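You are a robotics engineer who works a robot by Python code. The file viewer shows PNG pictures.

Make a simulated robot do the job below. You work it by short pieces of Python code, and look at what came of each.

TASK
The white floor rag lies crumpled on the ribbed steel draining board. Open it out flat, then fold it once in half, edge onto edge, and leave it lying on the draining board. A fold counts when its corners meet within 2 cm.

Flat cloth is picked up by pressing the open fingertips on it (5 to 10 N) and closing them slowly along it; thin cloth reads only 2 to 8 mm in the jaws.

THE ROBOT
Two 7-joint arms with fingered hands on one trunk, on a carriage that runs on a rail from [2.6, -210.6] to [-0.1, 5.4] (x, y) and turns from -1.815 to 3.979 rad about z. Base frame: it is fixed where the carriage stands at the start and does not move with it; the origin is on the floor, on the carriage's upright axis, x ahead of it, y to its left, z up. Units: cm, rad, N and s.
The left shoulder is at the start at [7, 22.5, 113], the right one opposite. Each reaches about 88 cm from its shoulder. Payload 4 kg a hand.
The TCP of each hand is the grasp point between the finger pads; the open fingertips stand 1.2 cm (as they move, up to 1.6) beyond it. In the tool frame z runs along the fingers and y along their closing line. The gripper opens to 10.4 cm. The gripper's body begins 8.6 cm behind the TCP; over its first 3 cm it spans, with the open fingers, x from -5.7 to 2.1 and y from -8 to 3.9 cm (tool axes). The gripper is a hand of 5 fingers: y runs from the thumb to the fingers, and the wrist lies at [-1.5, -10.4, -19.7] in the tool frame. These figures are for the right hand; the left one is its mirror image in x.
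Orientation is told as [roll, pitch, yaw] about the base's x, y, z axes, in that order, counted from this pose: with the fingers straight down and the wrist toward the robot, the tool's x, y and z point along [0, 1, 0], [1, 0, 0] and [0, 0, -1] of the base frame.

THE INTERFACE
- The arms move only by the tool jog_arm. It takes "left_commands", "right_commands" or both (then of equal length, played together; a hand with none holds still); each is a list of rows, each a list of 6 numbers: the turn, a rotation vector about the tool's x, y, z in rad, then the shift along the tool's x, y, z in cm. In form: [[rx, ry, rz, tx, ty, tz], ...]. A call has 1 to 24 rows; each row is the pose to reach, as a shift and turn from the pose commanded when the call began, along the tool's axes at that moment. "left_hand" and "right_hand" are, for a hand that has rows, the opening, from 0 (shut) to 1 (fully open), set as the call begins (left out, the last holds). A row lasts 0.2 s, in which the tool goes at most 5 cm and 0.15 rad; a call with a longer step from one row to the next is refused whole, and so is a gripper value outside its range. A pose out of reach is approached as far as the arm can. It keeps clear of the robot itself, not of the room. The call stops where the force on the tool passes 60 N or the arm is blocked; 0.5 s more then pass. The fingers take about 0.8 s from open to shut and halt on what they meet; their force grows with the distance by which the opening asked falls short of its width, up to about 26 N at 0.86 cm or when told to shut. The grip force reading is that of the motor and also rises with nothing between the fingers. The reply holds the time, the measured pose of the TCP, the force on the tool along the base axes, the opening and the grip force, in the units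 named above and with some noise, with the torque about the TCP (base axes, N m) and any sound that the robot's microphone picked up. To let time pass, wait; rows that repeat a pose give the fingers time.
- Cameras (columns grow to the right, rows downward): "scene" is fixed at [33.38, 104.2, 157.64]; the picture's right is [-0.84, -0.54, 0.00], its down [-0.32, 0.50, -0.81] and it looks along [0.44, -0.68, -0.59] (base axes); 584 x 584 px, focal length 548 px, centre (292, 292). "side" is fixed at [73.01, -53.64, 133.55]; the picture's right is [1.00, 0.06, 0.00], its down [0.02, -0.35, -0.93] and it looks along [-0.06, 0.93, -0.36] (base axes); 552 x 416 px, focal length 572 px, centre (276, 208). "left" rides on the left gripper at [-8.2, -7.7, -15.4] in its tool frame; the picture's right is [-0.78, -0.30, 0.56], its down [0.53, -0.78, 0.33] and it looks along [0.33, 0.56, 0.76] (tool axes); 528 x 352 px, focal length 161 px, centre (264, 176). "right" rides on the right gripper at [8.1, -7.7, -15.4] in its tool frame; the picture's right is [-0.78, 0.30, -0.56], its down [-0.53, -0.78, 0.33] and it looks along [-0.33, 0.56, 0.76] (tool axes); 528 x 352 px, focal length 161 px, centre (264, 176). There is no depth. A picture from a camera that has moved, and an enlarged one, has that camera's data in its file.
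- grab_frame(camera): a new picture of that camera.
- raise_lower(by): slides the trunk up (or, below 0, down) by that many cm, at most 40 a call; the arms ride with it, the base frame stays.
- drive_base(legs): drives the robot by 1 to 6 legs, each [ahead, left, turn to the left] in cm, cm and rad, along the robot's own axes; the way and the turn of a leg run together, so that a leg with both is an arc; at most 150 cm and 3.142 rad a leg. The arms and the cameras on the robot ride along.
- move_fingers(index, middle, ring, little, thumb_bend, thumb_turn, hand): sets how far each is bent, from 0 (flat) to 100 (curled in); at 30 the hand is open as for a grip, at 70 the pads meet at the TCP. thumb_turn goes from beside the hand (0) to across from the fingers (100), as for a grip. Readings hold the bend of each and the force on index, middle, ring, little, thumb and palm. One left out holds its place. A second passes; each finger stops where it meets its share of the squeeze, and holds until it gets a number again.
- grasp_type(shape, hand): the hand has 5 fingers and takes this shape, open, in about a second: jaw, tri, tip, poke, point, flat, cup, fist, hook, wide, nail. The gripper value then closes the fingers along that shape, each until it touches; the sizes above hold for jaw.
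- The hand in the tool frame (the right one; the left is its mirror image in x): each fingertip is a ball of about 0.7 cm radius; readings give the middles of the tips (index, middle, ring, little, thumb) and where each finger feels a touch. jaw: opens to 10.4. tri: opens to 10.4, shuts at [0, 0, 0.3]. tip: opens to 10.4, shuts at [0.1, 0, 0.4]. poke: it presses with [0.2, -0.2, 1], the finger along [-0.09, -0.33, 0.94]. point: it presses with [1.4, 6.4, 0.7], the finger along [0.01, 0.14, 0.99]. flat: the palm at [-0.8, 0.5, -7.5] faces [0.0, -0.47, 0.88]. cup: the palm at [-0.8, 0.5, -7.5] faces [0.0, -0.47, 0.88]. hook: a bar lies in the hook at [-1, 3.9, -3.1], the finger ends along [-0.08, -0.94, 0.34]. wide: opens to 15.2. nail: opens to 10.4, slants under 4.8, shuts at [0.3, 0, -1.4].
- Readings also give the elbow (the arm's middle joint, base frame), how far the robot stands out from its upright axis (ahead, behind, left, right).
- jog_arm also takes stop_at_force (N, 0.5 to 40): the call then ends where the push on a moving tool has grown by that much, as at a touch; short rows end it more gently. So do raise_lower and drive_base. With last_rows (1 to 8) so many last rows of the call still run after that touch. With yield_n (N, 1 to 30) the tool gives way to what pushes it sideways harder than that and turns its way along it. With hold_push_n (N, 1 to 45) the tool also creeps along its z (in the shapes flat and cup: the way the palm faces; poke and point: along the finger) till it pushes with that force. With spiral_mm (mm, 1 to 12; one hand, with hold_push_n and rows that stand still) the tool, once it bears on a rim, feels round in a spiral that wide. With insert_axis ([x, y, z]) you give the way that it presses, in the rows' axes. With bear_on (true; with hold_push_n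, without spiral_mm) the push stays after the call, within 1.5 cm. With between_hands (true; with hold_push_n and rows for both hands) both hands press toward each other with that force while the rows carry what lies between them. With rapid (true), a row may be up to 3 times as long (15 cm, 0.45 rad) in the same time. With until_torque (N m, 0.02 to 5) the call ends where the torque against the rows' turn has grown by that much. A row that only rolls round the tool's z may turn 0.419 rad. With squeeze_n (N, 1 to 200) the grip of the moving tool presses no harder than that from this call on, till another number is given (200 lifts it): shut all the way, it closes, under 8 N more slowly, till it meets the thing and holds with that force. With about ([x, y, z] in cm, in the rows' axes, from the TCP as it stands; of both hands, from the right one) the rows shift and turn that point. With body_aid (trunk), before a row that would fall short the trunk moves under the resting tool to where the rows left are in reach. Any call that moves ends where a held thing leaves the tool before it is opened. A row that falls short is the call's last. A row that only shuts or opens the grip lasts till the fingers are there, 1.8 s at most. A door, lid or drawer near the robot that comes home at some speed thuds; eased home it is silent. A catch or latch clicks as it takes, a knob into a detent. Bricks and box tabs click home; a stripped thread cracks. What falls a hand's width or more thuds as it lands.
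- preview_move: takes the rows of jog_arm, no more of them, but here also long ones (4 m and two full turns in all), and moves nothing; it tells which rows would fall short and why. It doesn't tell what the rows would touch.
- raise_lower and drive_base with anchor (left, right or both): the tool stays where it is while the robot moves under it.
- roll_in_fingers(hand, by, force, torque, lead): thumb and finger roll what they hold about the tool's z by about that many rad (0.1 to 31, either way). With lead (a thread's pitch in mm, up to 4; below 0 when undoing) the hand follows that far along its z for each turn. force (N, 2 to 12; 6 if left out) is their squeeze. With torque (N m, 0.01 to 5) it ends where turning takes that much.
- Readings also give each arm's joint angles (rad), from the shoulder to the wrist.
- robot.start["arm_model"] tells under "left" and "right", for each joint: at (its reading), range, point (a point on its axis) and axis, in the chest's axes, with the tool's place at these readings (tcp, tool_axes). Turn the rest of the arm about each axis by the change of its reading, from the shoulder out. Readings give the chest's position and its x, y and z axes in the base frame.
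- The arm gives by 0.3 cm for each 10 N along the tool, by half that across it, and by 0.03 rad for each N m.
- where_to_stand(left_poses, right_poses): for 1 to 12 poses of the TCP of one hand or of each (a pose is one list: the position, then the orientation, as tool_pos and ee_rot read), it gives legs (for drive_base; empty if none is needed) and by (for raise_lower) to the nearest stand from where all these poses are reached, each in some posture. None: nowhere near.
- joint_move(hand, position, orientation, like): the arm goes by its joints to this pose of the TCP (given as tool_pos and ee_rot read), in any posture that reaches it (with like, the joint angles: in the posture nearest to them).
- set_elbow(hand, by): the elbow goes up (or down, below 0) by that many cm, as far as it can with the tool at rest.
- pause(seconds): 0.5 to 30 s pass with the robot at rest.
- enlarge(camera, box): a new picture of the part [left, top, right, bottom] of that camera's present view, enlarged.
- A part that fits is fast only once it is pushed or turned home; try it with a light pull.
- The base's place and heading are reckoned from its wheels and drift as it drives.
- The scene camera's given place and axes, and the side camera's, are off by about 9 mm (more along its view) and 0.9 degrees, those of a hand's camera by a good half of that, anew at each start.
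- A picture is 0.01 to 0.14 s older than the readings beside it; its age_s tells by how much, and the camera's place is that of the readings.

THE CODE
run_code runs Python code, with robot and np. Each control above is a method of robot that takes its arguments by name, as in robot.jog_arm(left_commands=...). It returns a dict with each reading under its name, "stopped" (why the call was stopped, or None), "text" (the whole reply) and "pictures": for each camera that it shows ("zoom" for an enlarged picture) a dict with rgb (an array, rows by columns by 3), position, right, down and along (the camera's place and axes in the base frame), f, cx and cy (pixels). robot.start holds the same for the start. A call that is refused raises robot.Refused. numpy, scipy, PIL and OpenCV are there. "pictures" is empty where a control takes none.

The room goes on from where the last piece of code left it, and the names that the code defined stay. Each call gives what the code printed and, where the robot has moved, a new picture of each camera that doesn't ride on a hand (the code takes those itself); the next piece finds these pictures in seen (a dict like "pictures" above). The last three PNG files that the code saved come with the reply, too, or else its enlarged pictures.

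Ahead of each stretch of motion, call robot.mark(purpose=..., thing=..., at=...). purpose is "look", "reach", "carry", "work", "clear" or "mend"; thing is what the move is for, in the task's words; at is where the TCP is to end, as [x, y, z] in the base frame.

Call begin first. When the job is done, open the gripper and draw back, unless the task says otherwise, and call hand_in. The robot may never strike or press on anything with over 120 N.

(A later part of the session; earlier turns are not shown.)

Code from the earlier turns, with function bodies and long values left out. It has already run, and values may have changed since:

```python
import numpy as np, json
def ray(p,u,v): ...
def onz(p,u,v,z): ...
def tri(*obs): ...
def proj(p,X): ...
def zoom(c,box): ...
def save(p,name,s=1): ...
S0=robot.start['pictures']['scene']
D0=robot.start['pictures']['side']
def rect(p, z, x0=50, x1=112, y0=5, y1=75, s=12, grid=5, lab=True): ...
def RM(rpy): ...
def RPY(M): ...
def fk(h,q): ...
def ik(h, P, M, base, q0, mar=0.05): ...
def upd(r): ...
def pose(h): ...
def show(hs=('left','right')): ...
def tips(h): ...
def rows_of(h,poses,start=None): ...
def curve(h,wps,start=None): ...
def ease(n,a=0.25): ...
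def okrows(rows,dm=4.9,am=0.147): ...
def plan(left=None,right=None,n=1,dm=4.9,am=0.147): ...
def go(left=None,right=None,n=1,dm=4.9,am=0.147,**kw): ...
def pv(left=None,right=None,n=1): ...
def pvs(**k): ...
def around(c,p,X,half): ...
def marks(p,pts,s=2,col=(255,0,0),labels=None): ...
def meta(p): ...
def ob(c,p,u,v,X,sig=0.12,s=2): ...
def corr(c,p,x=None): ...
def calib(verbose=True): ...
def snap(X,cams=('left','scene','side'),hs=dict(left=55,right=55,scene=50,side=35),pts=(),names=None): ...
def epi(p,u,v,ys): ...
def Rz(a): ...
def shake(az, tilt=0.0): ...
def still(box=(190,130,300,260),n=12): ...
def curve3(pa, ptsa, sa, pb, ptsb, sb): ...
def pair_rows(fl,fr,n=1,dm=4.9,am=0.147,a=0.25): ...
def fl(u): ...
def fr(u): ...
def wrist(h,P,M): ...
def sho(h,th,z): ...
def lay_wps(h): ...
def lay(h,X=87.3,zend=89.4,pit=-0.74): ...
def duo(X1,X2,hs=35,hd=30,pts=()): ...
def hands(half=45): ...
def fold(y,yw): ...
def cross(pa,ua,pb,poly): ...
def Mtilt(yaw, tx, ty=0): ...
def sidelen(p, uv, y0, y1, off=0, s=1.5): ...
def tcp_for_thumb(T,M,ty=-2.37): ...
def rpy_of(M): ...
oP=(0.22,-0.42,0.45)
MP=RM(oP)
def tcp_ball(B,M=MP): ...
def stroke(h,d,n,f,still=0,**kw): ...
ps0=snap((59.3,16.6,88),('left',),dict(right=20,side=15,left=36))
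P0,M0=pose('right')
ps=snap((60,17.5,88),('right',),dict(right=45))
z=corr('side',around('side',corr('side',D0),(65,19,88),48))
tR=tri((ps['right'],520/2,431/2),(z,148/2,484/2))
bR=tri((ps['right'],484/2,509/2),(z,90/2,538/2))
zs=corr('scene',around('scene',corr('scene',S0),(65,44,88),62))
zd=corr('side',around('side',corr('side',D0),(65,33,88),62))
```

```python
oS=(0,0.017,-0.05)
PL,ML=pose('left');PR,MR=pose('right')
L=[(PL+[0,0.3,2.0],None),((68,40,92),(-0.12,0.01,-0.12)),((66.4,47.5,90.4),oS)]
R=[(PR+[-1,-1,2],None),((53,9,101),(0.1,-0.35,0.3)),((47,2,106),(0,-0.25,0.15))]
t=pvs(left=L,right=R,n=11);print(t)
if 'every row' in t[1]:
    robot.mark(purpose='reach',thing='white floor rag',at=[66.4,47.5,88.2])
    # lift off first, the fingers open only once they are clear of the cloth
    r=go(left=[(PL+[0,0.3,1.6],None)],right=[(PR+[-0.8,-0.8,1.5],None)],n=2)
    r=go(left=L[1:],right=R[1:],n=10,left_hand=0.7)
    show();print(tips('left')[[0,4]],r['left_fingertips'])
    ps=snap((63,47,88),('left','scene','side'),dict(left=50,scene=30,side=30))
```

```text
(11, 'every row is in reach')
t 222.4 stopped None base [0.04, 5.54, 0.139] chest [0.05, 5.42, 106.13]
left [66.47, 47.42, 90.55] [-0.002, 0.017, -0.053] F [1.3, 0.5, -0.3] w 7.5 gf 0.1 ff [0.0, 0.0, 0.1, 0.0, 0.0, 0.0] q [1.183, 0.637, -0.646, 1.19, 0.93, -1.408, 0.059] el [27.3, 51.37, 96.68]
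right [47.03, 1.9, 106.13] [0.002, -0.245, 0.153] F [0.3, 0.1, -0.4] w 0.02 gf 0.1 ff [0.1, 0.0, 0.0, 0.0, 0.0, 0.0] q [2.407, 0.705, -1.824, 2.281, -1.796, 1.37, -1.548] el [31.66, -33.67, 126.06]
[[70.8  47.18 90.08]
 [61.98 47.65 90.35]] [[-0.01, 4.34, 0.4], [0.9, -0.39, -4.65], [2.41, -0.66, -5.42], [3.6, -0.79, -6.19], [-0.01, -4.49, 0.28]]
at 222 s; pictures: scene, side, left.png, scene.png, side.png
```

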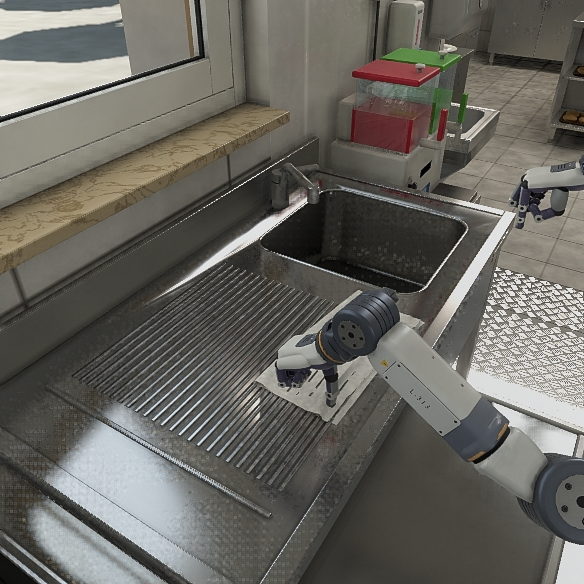

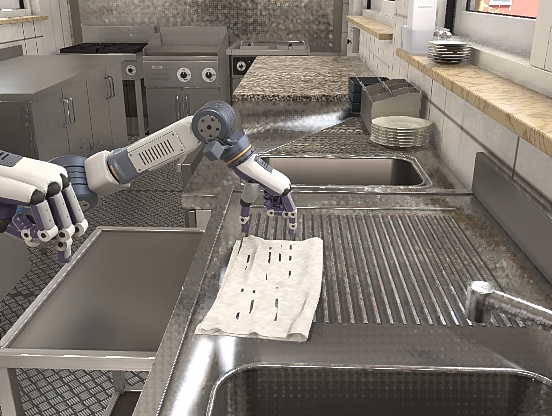

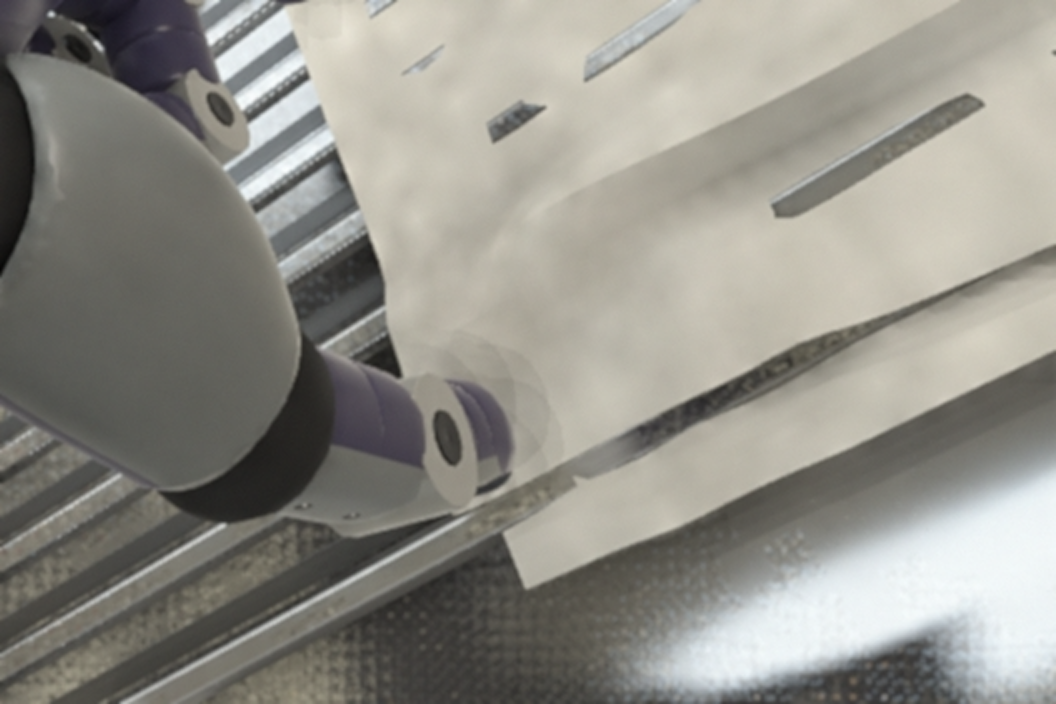

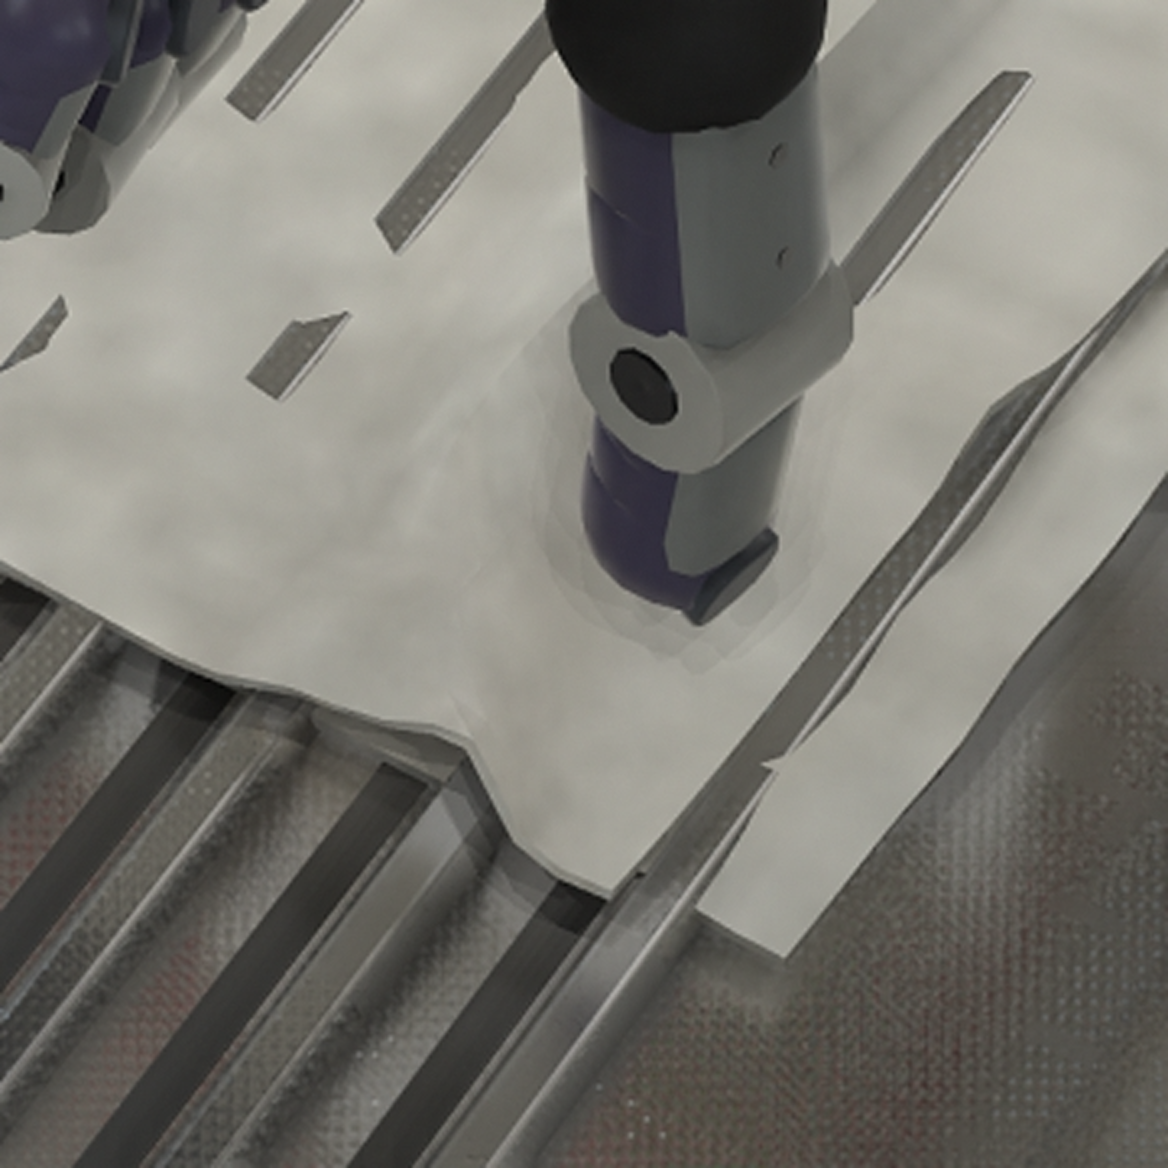

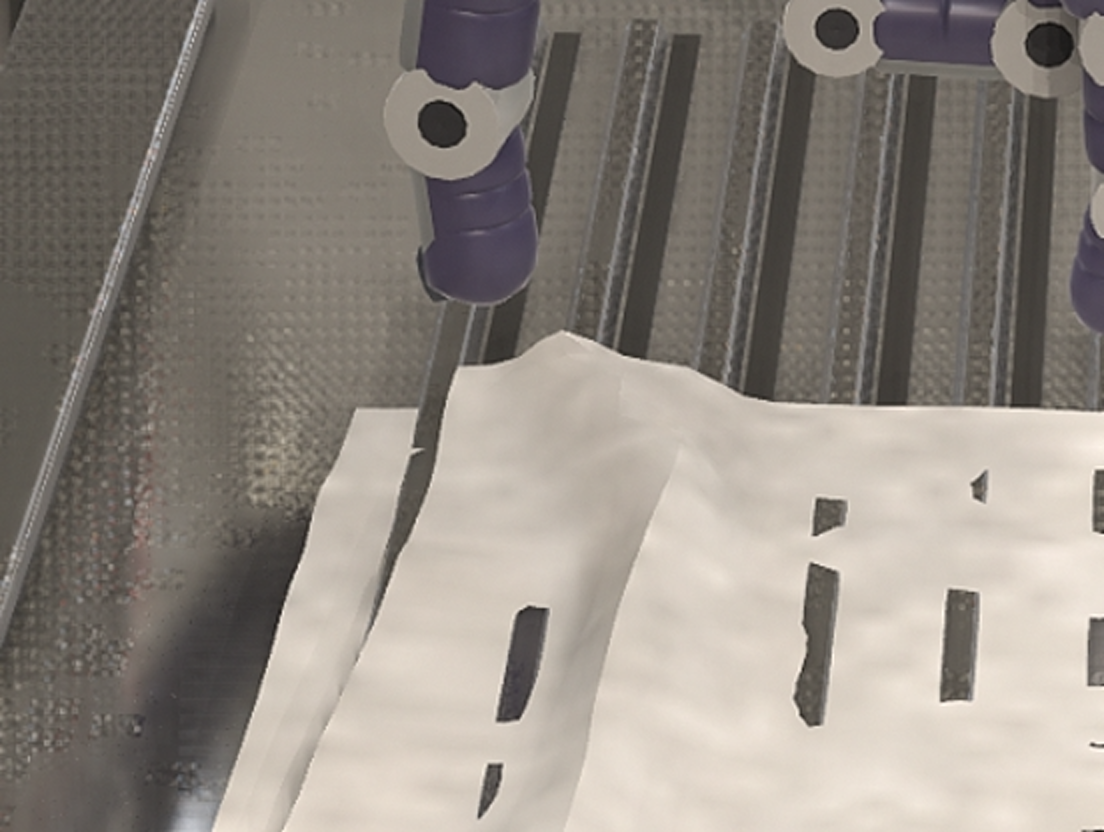

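```python
tL=tri((ps['scene'],610/2,893/2),(ps['side'],456/2,367/2));bL=tri((ps['scene'],784/2,958/2),(ps['side'],356/2,408/2),(ps['left'],527/2,589/2));print(tL,bL,np.linalg.norm(tL[0]-bL[0]))
tq0=np.array(r['left_wrist_torque'])
r=go(left=[((66.8,47.45,88.85),oS)],n=3)
r=upd(robot.jog_arm(left_commands=[[0]*6]*5,hold_push_n=7))
show(['left']);print(tips('left')[[0,4]],r['left_wrist_torque'],tq0,r.get('left_mean force'),{k:v for k,v in r.items() if 'touch' in k})
ps=snap((65,47,88),('side',),dict(left=50,scene=30,side=36))
```

```text
(array([61.38, 49.56, 87.7 ]), [0.04, 0.04]) (array([60.01, 49.09, 87.27]), [0.02, 0.06, 0.05]) 1.5079221207692202
t 225.1 stopped None base [0.04, 5.54, 0.139] chest [-0.11, 5.31, 106.15]
left [66.87, 47.57, 88.3] [0.007, 0.007, -0.044] F [-0.6, -0.6, 7.0] w 5.83 gf 1.0 ff [0.0, 0.0, 0.0, 0.1, 0.1, 0.1] q [1.143, 0.632, -0.649, 1.189, 0.908, -1.36, 0.066] el [27.15, 51.25, 95.96]
[[70.34 47.41 87.81]
 [63.22 47.73 88.07]] [0.02, -0.05, 0.01] [0.03 0.   0.04] [0.14, -0.38, 3.54] {}
at 225 s; pictures: scene, side, side.png
```

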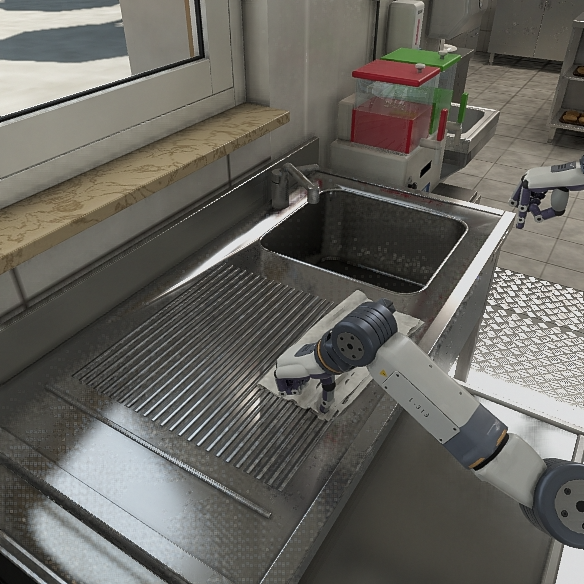

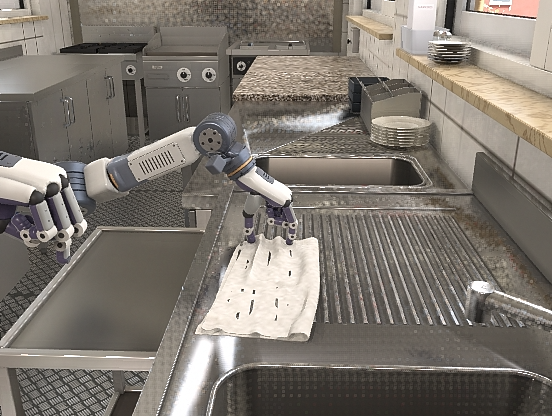

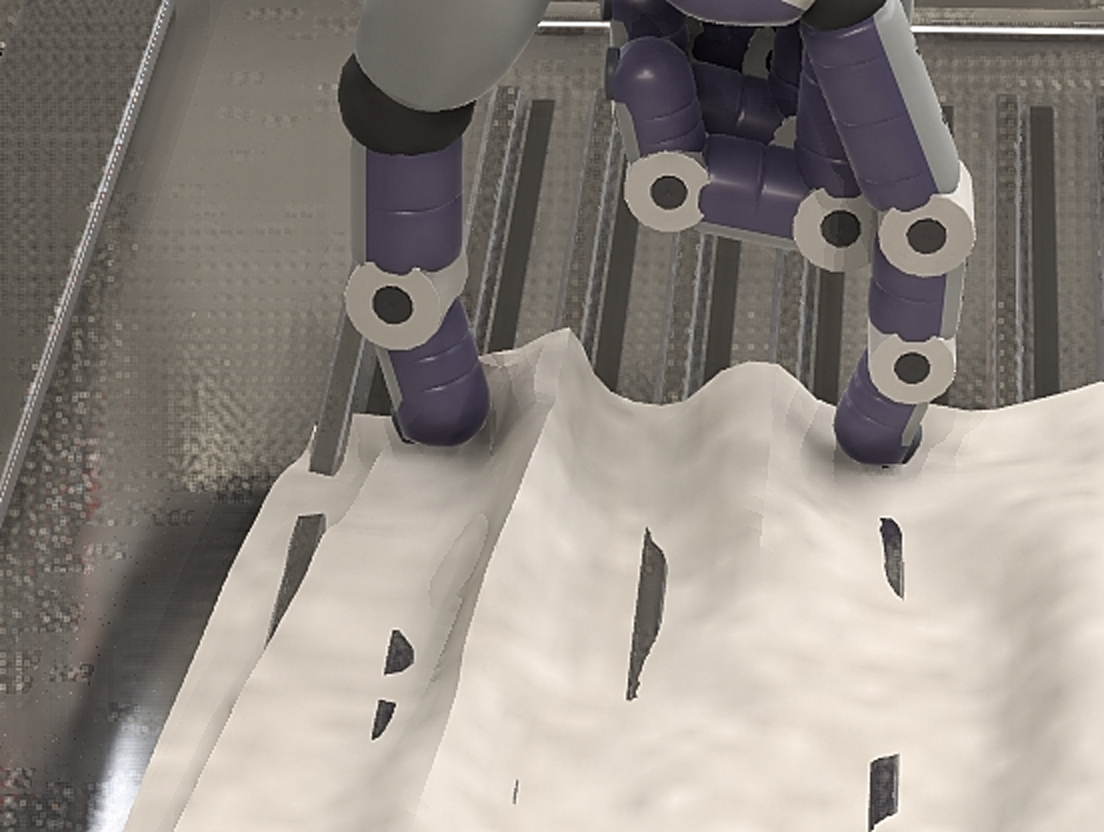

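```python
robot.mark(purpose='work',thing='white floor rag',at=[66.9,47.6,88.3])
r=upd(robot.jog_arm(left_commands=[[0]*6]*4,left_hand=0.9,hold_push_n=7))
show(['left']);print(tips('left')[[0,4]],r['left_wrist_torque'],r.get('left_mean force'))
ps=snap((65,47,88),('side','scene','left'),dict(left=55,scene=34,side=36))
```

```text
t 226.8 stopped None base [0.04, 5.54, 0.139] chest [-0.12, 5.31, 106.15]
left [66.7, 47.5, 88.19] [0.006, 0.002, -0.045] F [0.6, -0.2, 7.0] w 8.93 gf 3.0 ff [0.0, 0.0, 0.1, 0.0, 0.0, 0.0] q [1.138, 0.635, -0.646, 1.196, 0.908, -1.353, 0.066] el [26.79, 51.15, 95.74]
[[71.48 47.38 87.65]
 [62.03 47.77 87.75]] [0.01, -0.15, -0.02] [0.12, -0.17, 5.83]
at 227 s; pictures: scene, side, side.png, scene.png, left.png
```

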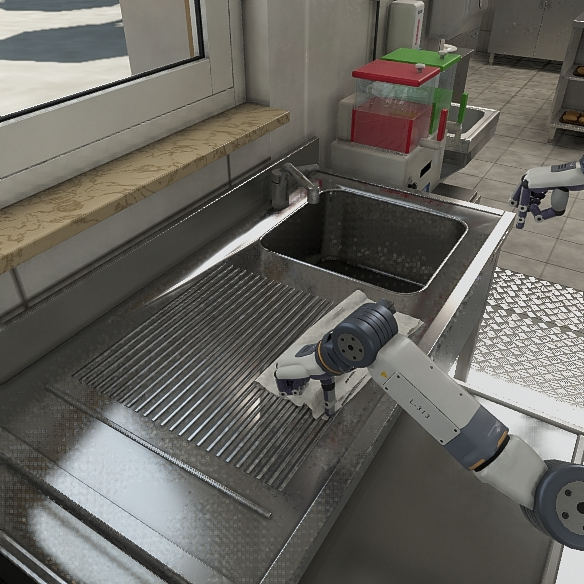

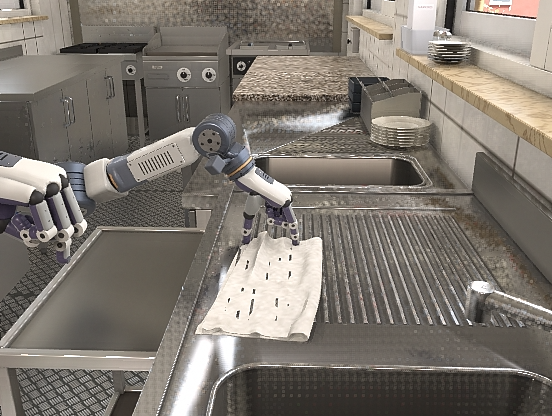

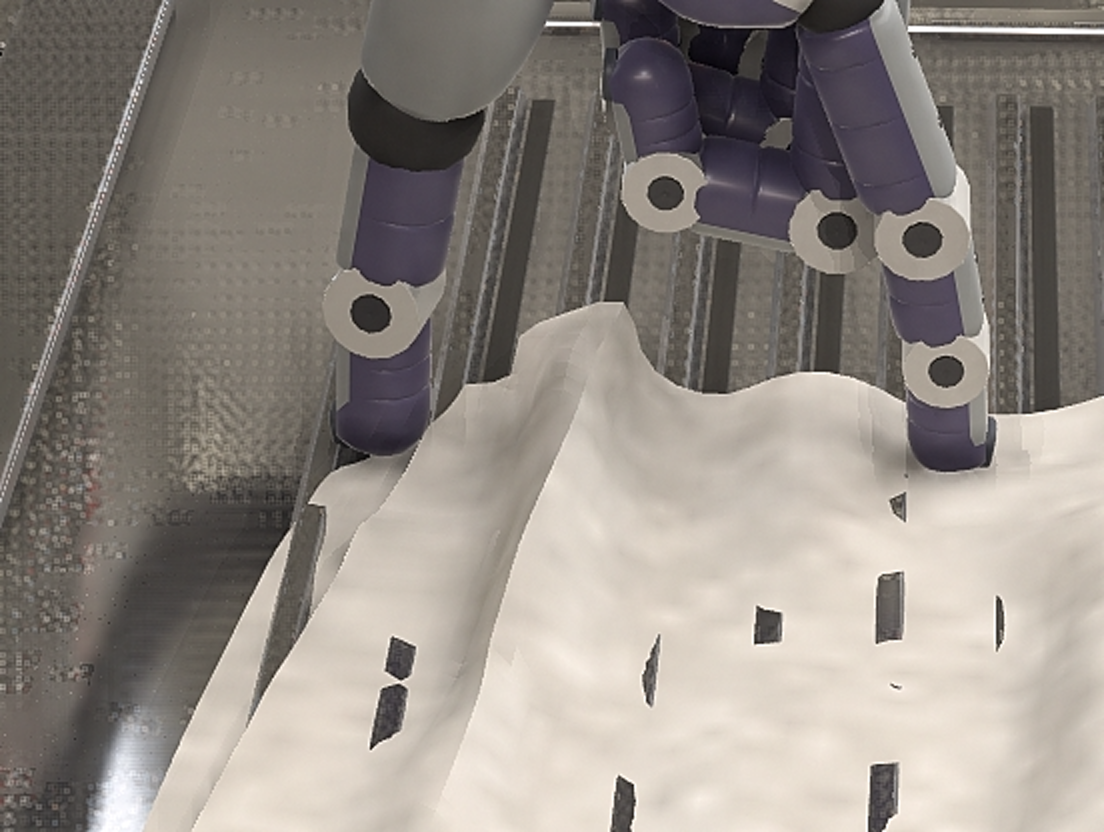

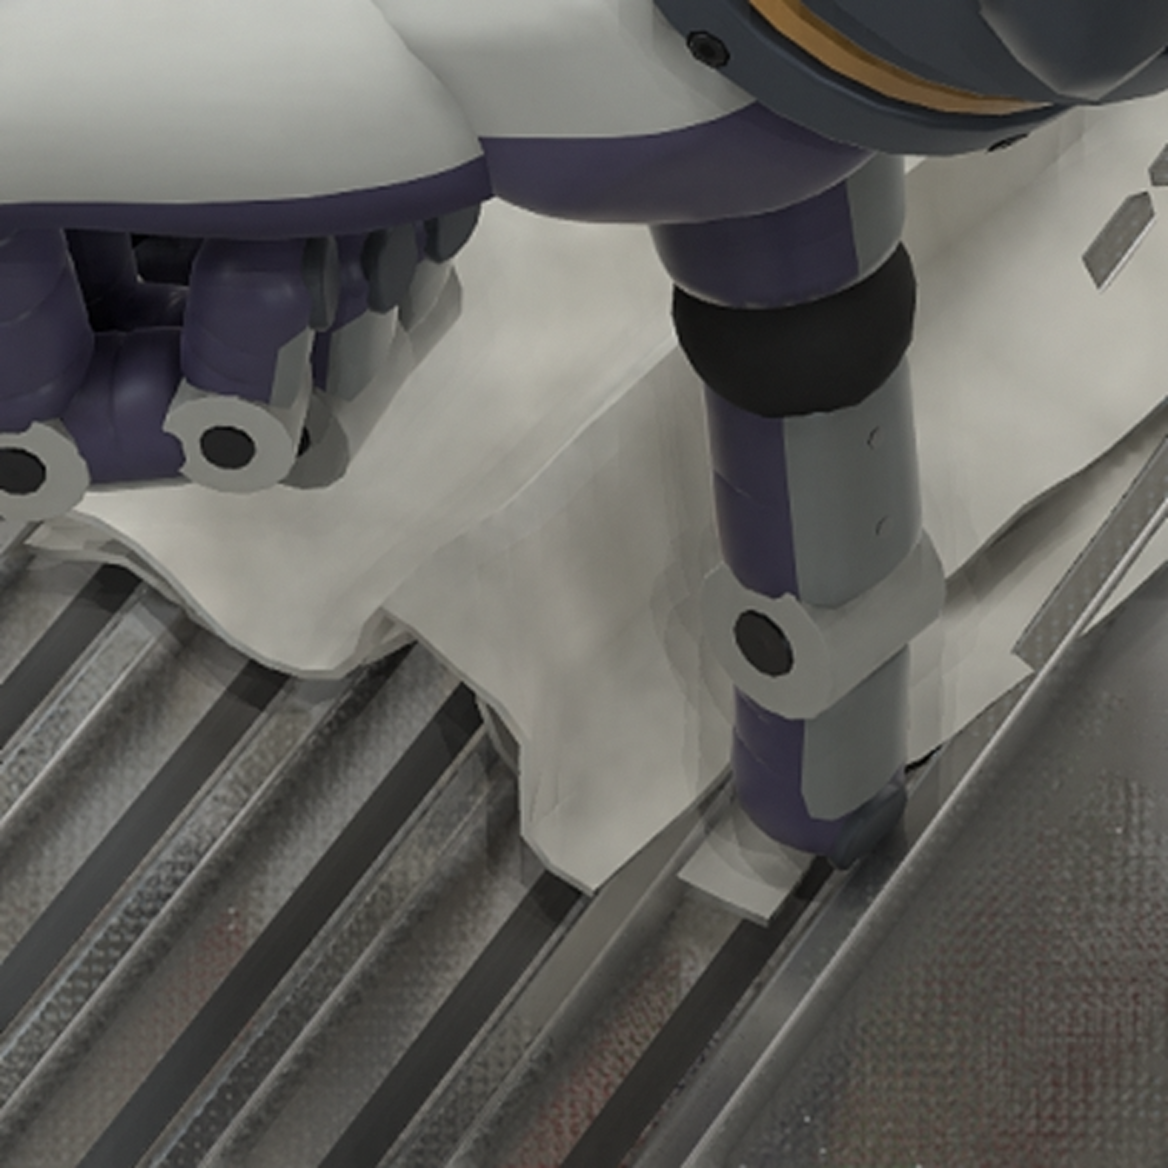

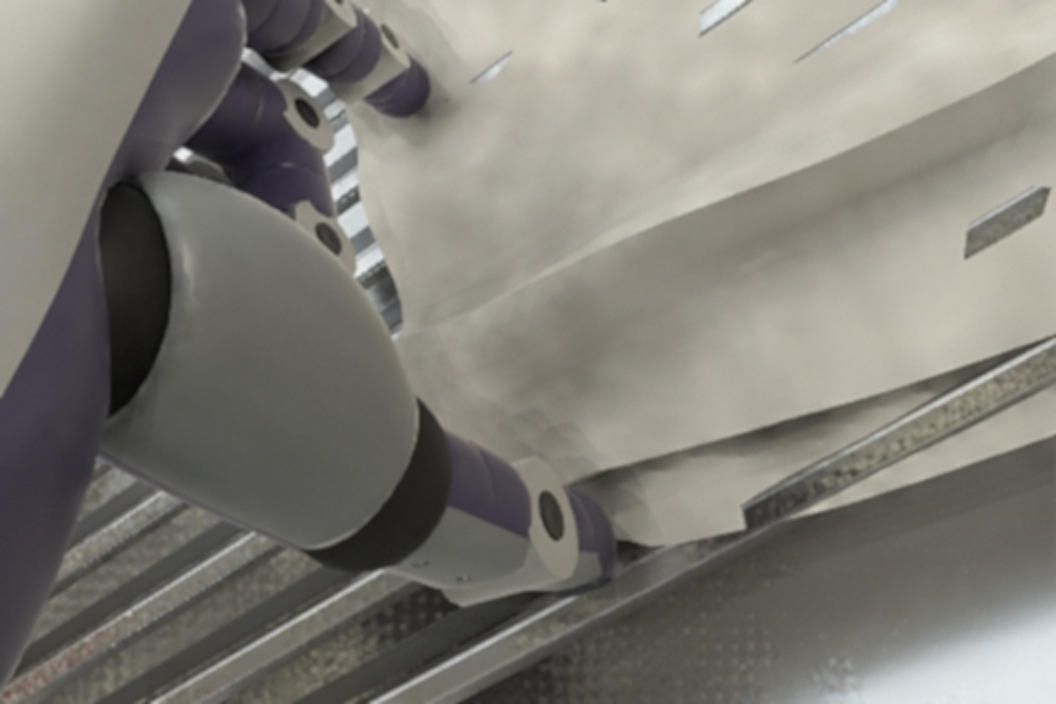

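```python
PL,ML=pose('left')
robot.mark(purpose='mend',thing='white floor rag',at=[float(v) for v in PL+[0,1.5,5]])
r=go(left=[(PL+[0,0,1.5],None),(PL+[0,1.5,5],None)],n=4)
show(['left'])
ps=snap((65,47,88),('side','scene','left'),dict(left=55,scene=34,side=36))
```

```text
t 228.0 stopped stopped in row 4 (left hand): the held thing left the tool; the commanded pose is now the measured one base [0.04, 5.54, 0.139] chest [0.07, 5.34, 106.2]
left [66.97, 47.82, 89.91] [0.004, 0.015, -0.044] F [-0.5, 0.3, -0.2] w 9.33 gf 0.0 ff [0.1, 0.1, 0.1, 0.0, 0.0, 0.0] q [1.18, 0.627, -0.642, 1.173, 0.911, -1.396, 0.056] el [27.67, 51.28, 96.93]
at 228 s; pictures: scene, side, side.png, scene.png, left.png
```

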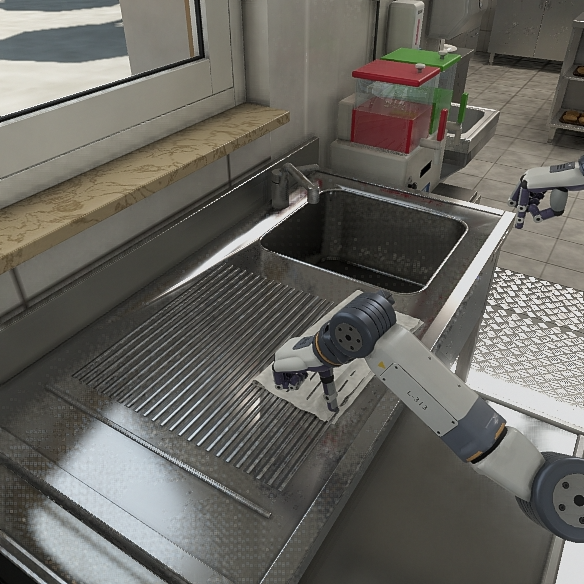

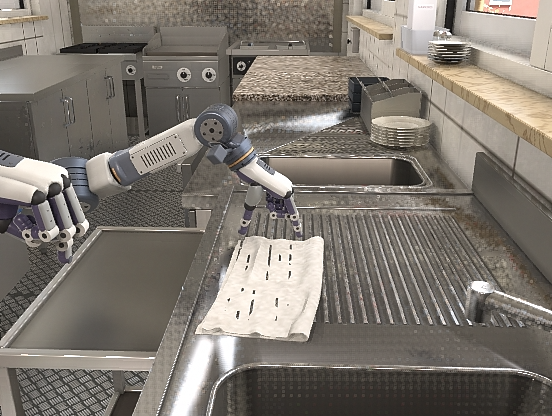

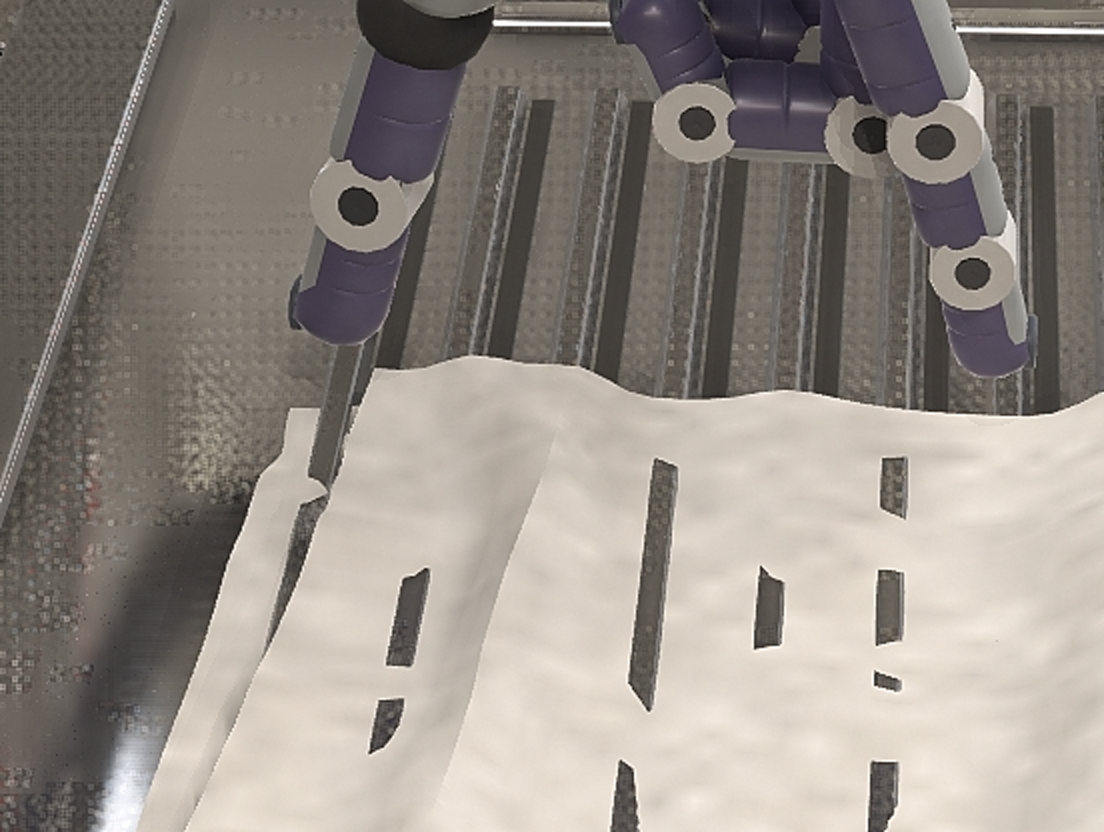

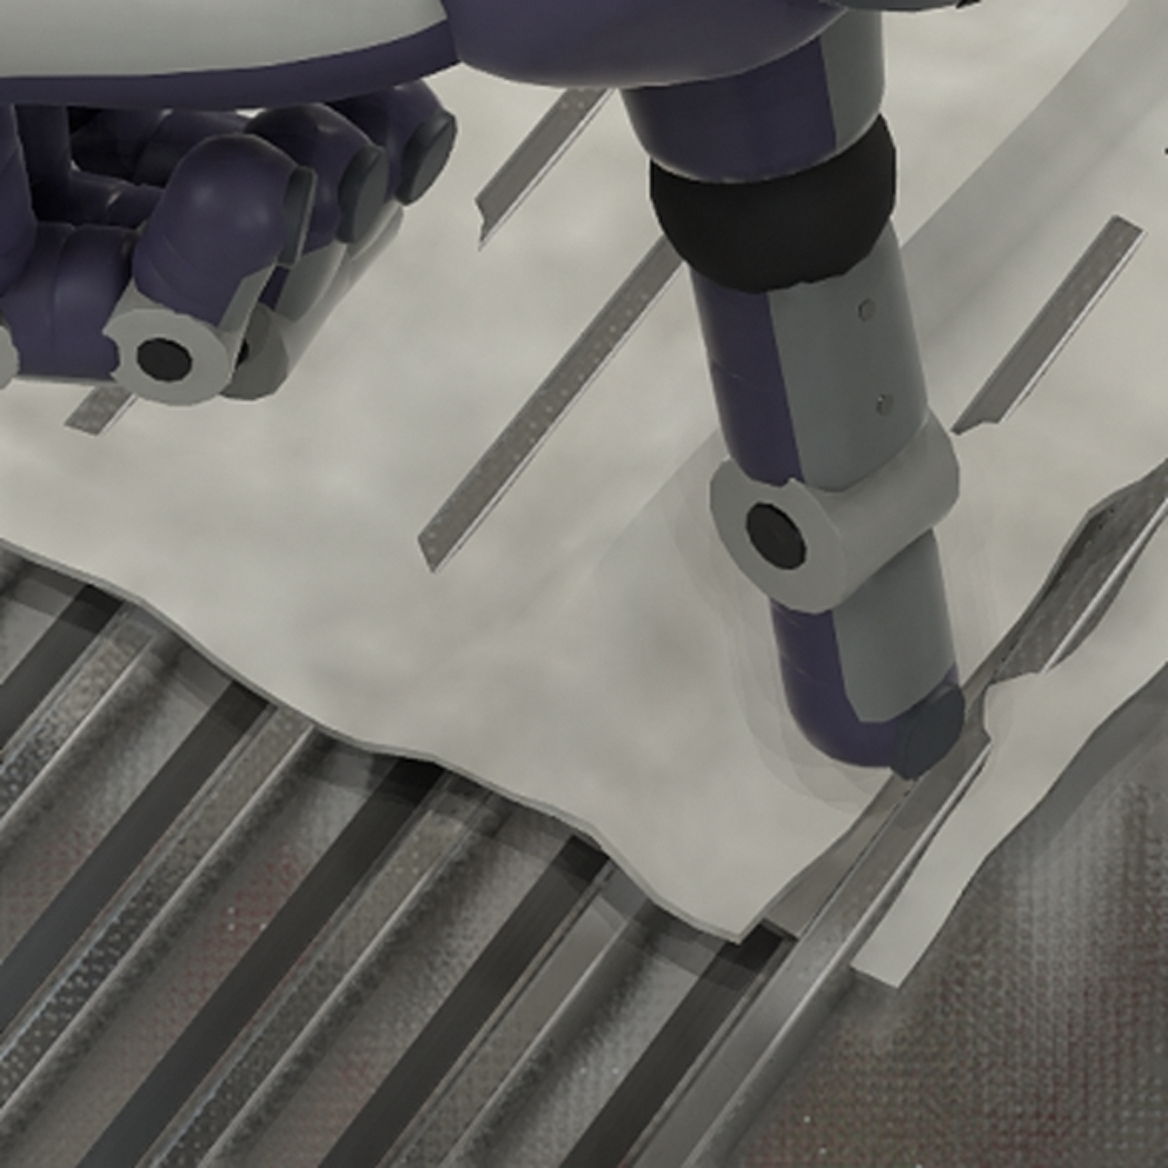

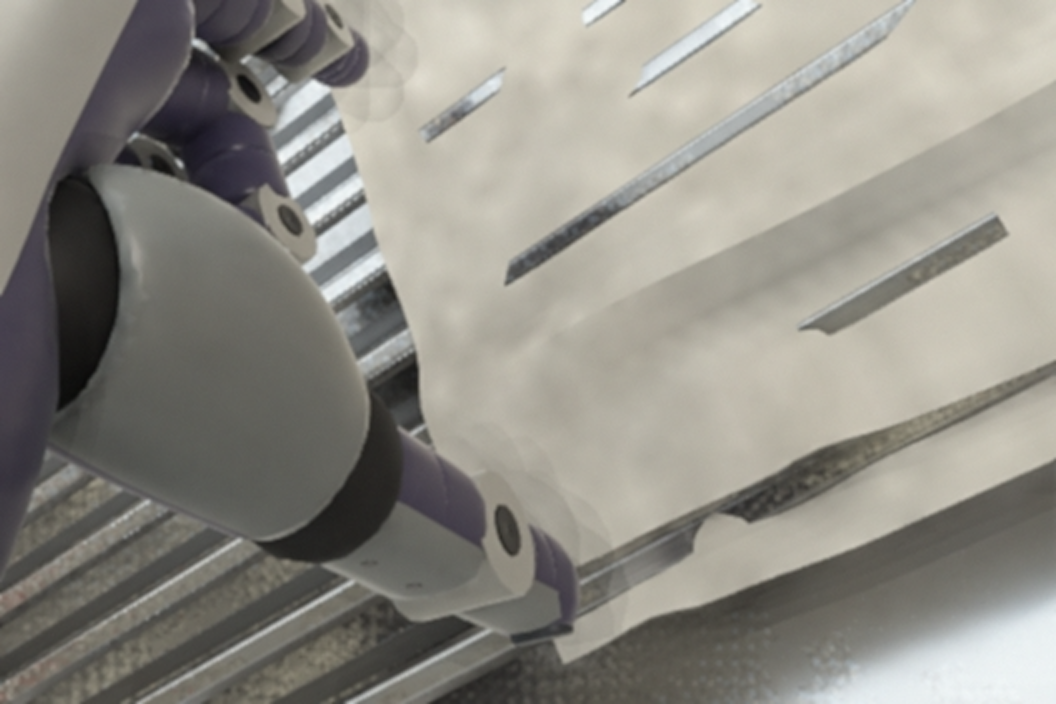

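```python
tL=tri((ps['scene'],738/2,938/2),(ps['side'],374/2,369/2));bL=tri((ps['scene'],895/2,987/2),(ps['side'],289/2,408/2),(ps['left'],563/2,664/2));print(tL,bL,np.linalg.norm(tL[0]-bL[0]))
zs=corr('scene',around('scene',corr('scene',S0),(69,48.5,88),48));save(zs,'scene.png',2)
zd=corr('side',around('side',corr('side',D0),(67,33,88),60));save(zd,'side.png',2.4)
save(rect(zd,87.5,52,82,12,56,s=24),'rect.png')
```

```text
(array([61.73, 49.75, 87.74]), [0.02, 0.02]) (array([60.35, 49.14, 87.28]), [0.04, 0.05, 0.03]) 1.5730027289579362
at 228 s; pictures: scene.png, side.png, rect.png
```

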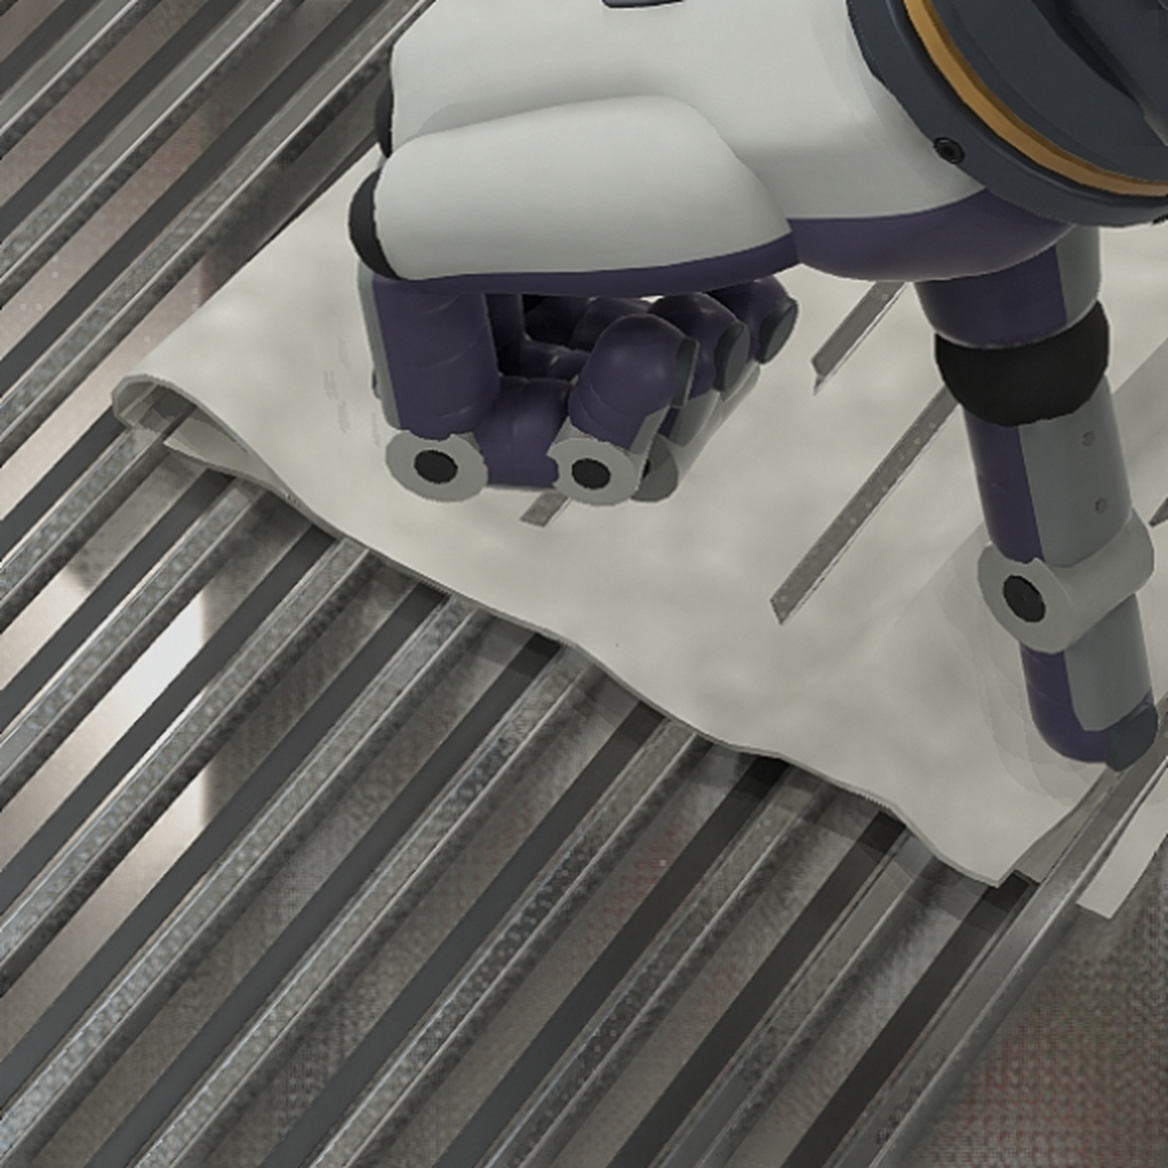

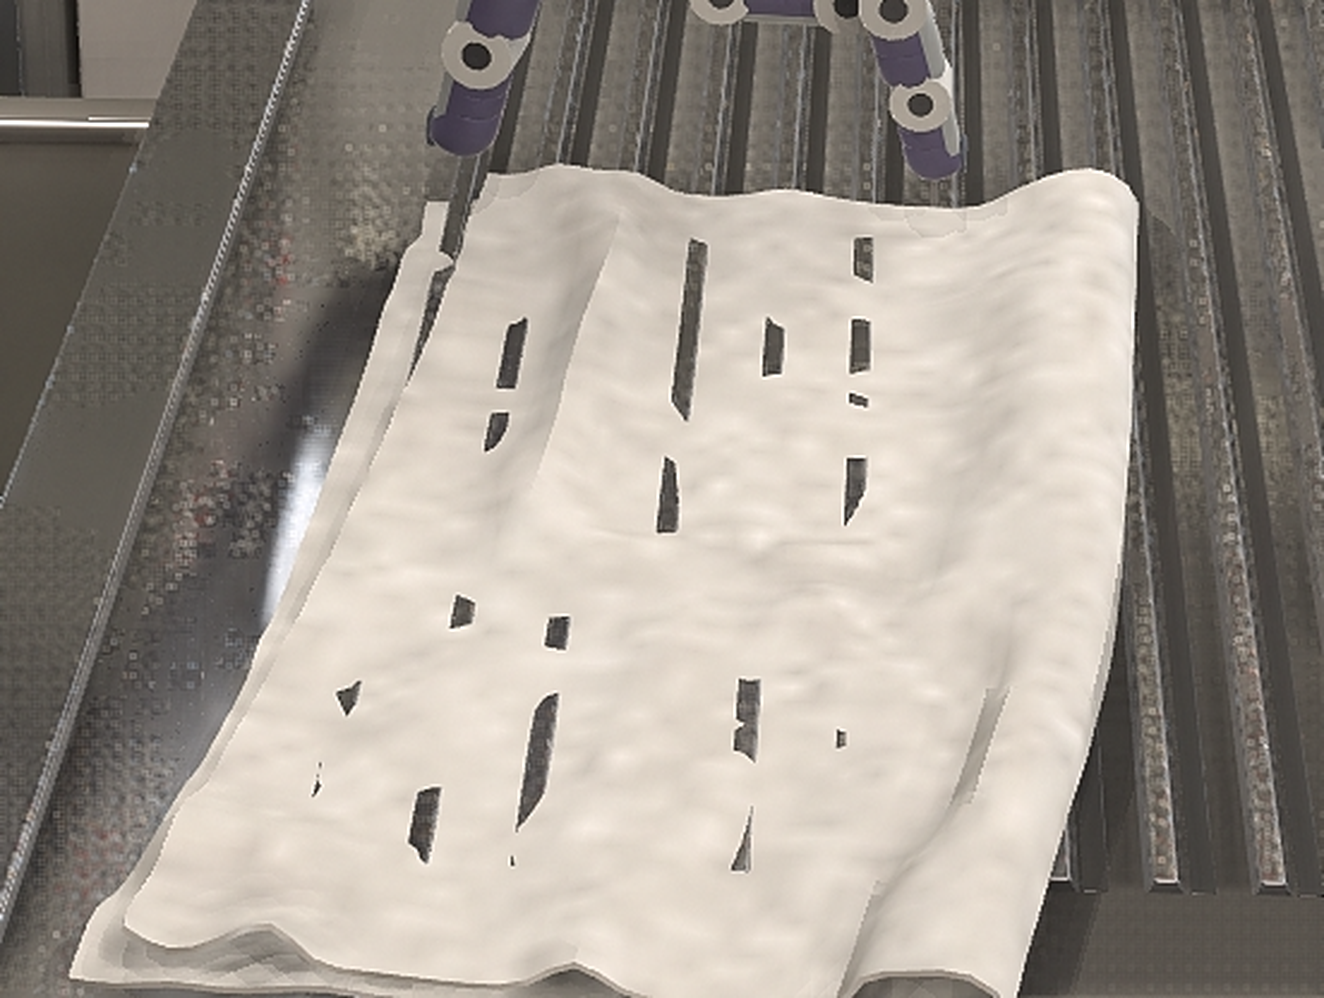

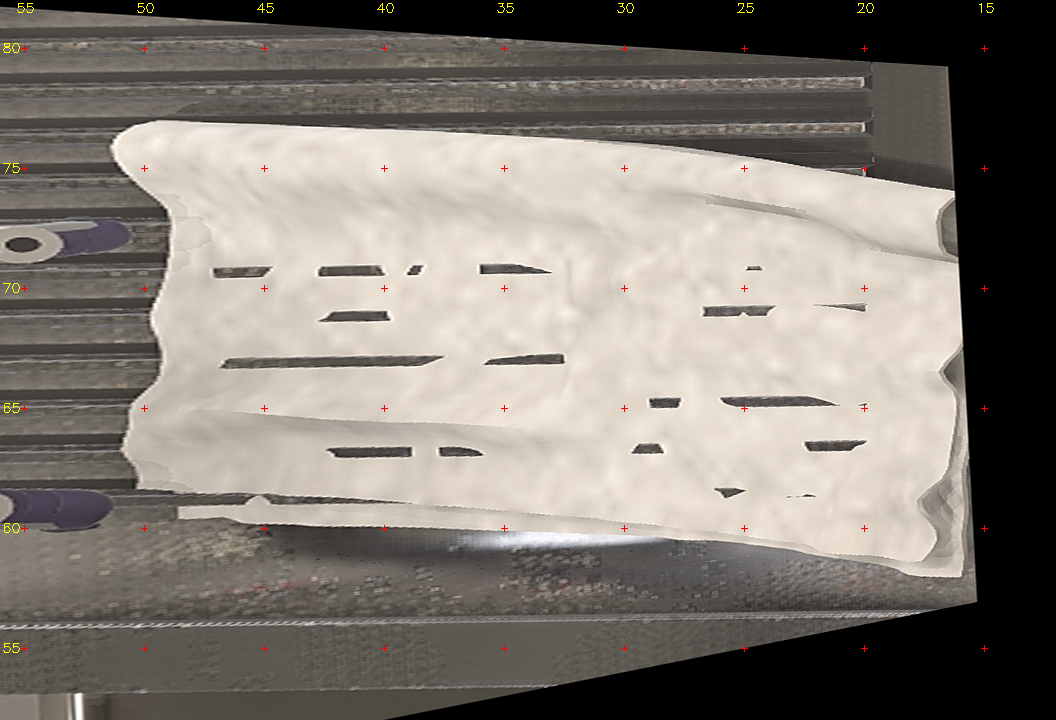

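```python
it=np.array(r['left_fingertips'][0]);rt=np.array(r['right_fingertips'][0]);print(it,rt)
oL=(0,0.14,-0.05);ML=RM(oL)
PLt=np.array([71.9,47.3,88.35])-ML@it
PRt=np.array([69.7,18.6,88.4])-MP@rt
L=[(PLt+[0,0.2,0.7],oL),(PLt,oL)]
R=[((61,12,97),(0.14,-0.36,0.35)),(PRt+[-0.3,-0.3,2.2],oP),(PRt,oP)]
t=pvs(left=L,right=R,n=11);print(t,PLt,PRt)
print(pvs(left=L+[(PLt+[3,5,-0.5],None)],right=R+[(PRt+[5,5,-0.5],None)],n=13))
if 'every row' in t[1]:
    robot.mark(purpose='reach',thing='white floor rag',at=[float(v) for v in PRt])
    r=go(left=L,right=R,n=11)
    show();print(tips('left')[[0,4]],tips('right')[0])
    zd=corr('side',around('side',corr('side',D0),(67,32,88),66));save(zd,'side.png',2.4)
```

```text
[0.06 5.45 0.39] [0.19 0.06 0.31]
(11, 'every row is in reach') [66.56 47.51 89.5 ] [69.66 18.3  88.61]
(13, 'every row is in reach')
t 230.6 stopped None base [0.04, 5.54, 0.139] chest [0.04, 5.31, 106.19]
left [66.44, 47.38, 89.61] [0.0, 0.137, -0.05] F [-0.2, -0.1, -0.4] w 9.33 gf 0.0 ff [0.0, 0.0, 0.1, 0.0, 0.0, 0.0] q [1.248, 0.572, -0.677, 1.051, 0.92, -1.492, 0.016] el [29.02, 49.63, 98.38]
right [69.79, 18.16, 88.64] [0.215, -0.419, 0.449] F [-0.2, 0.5, 0.5] w 0.02 gf 0.0 ff [0.0, 0.0, 0.0, 0.0, 0.0, 0.0] q [1.716, 0.382, -1.92, 1.475, -2.485, 0.543, -1.627] el [43.42, -22.44, 110.22]
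[[71.78 47.17 88.48]
 [60.93 47.67 90.08]] [69.83 18.46 88.42]
at 231 s; pictures: scene, side, side.png
```

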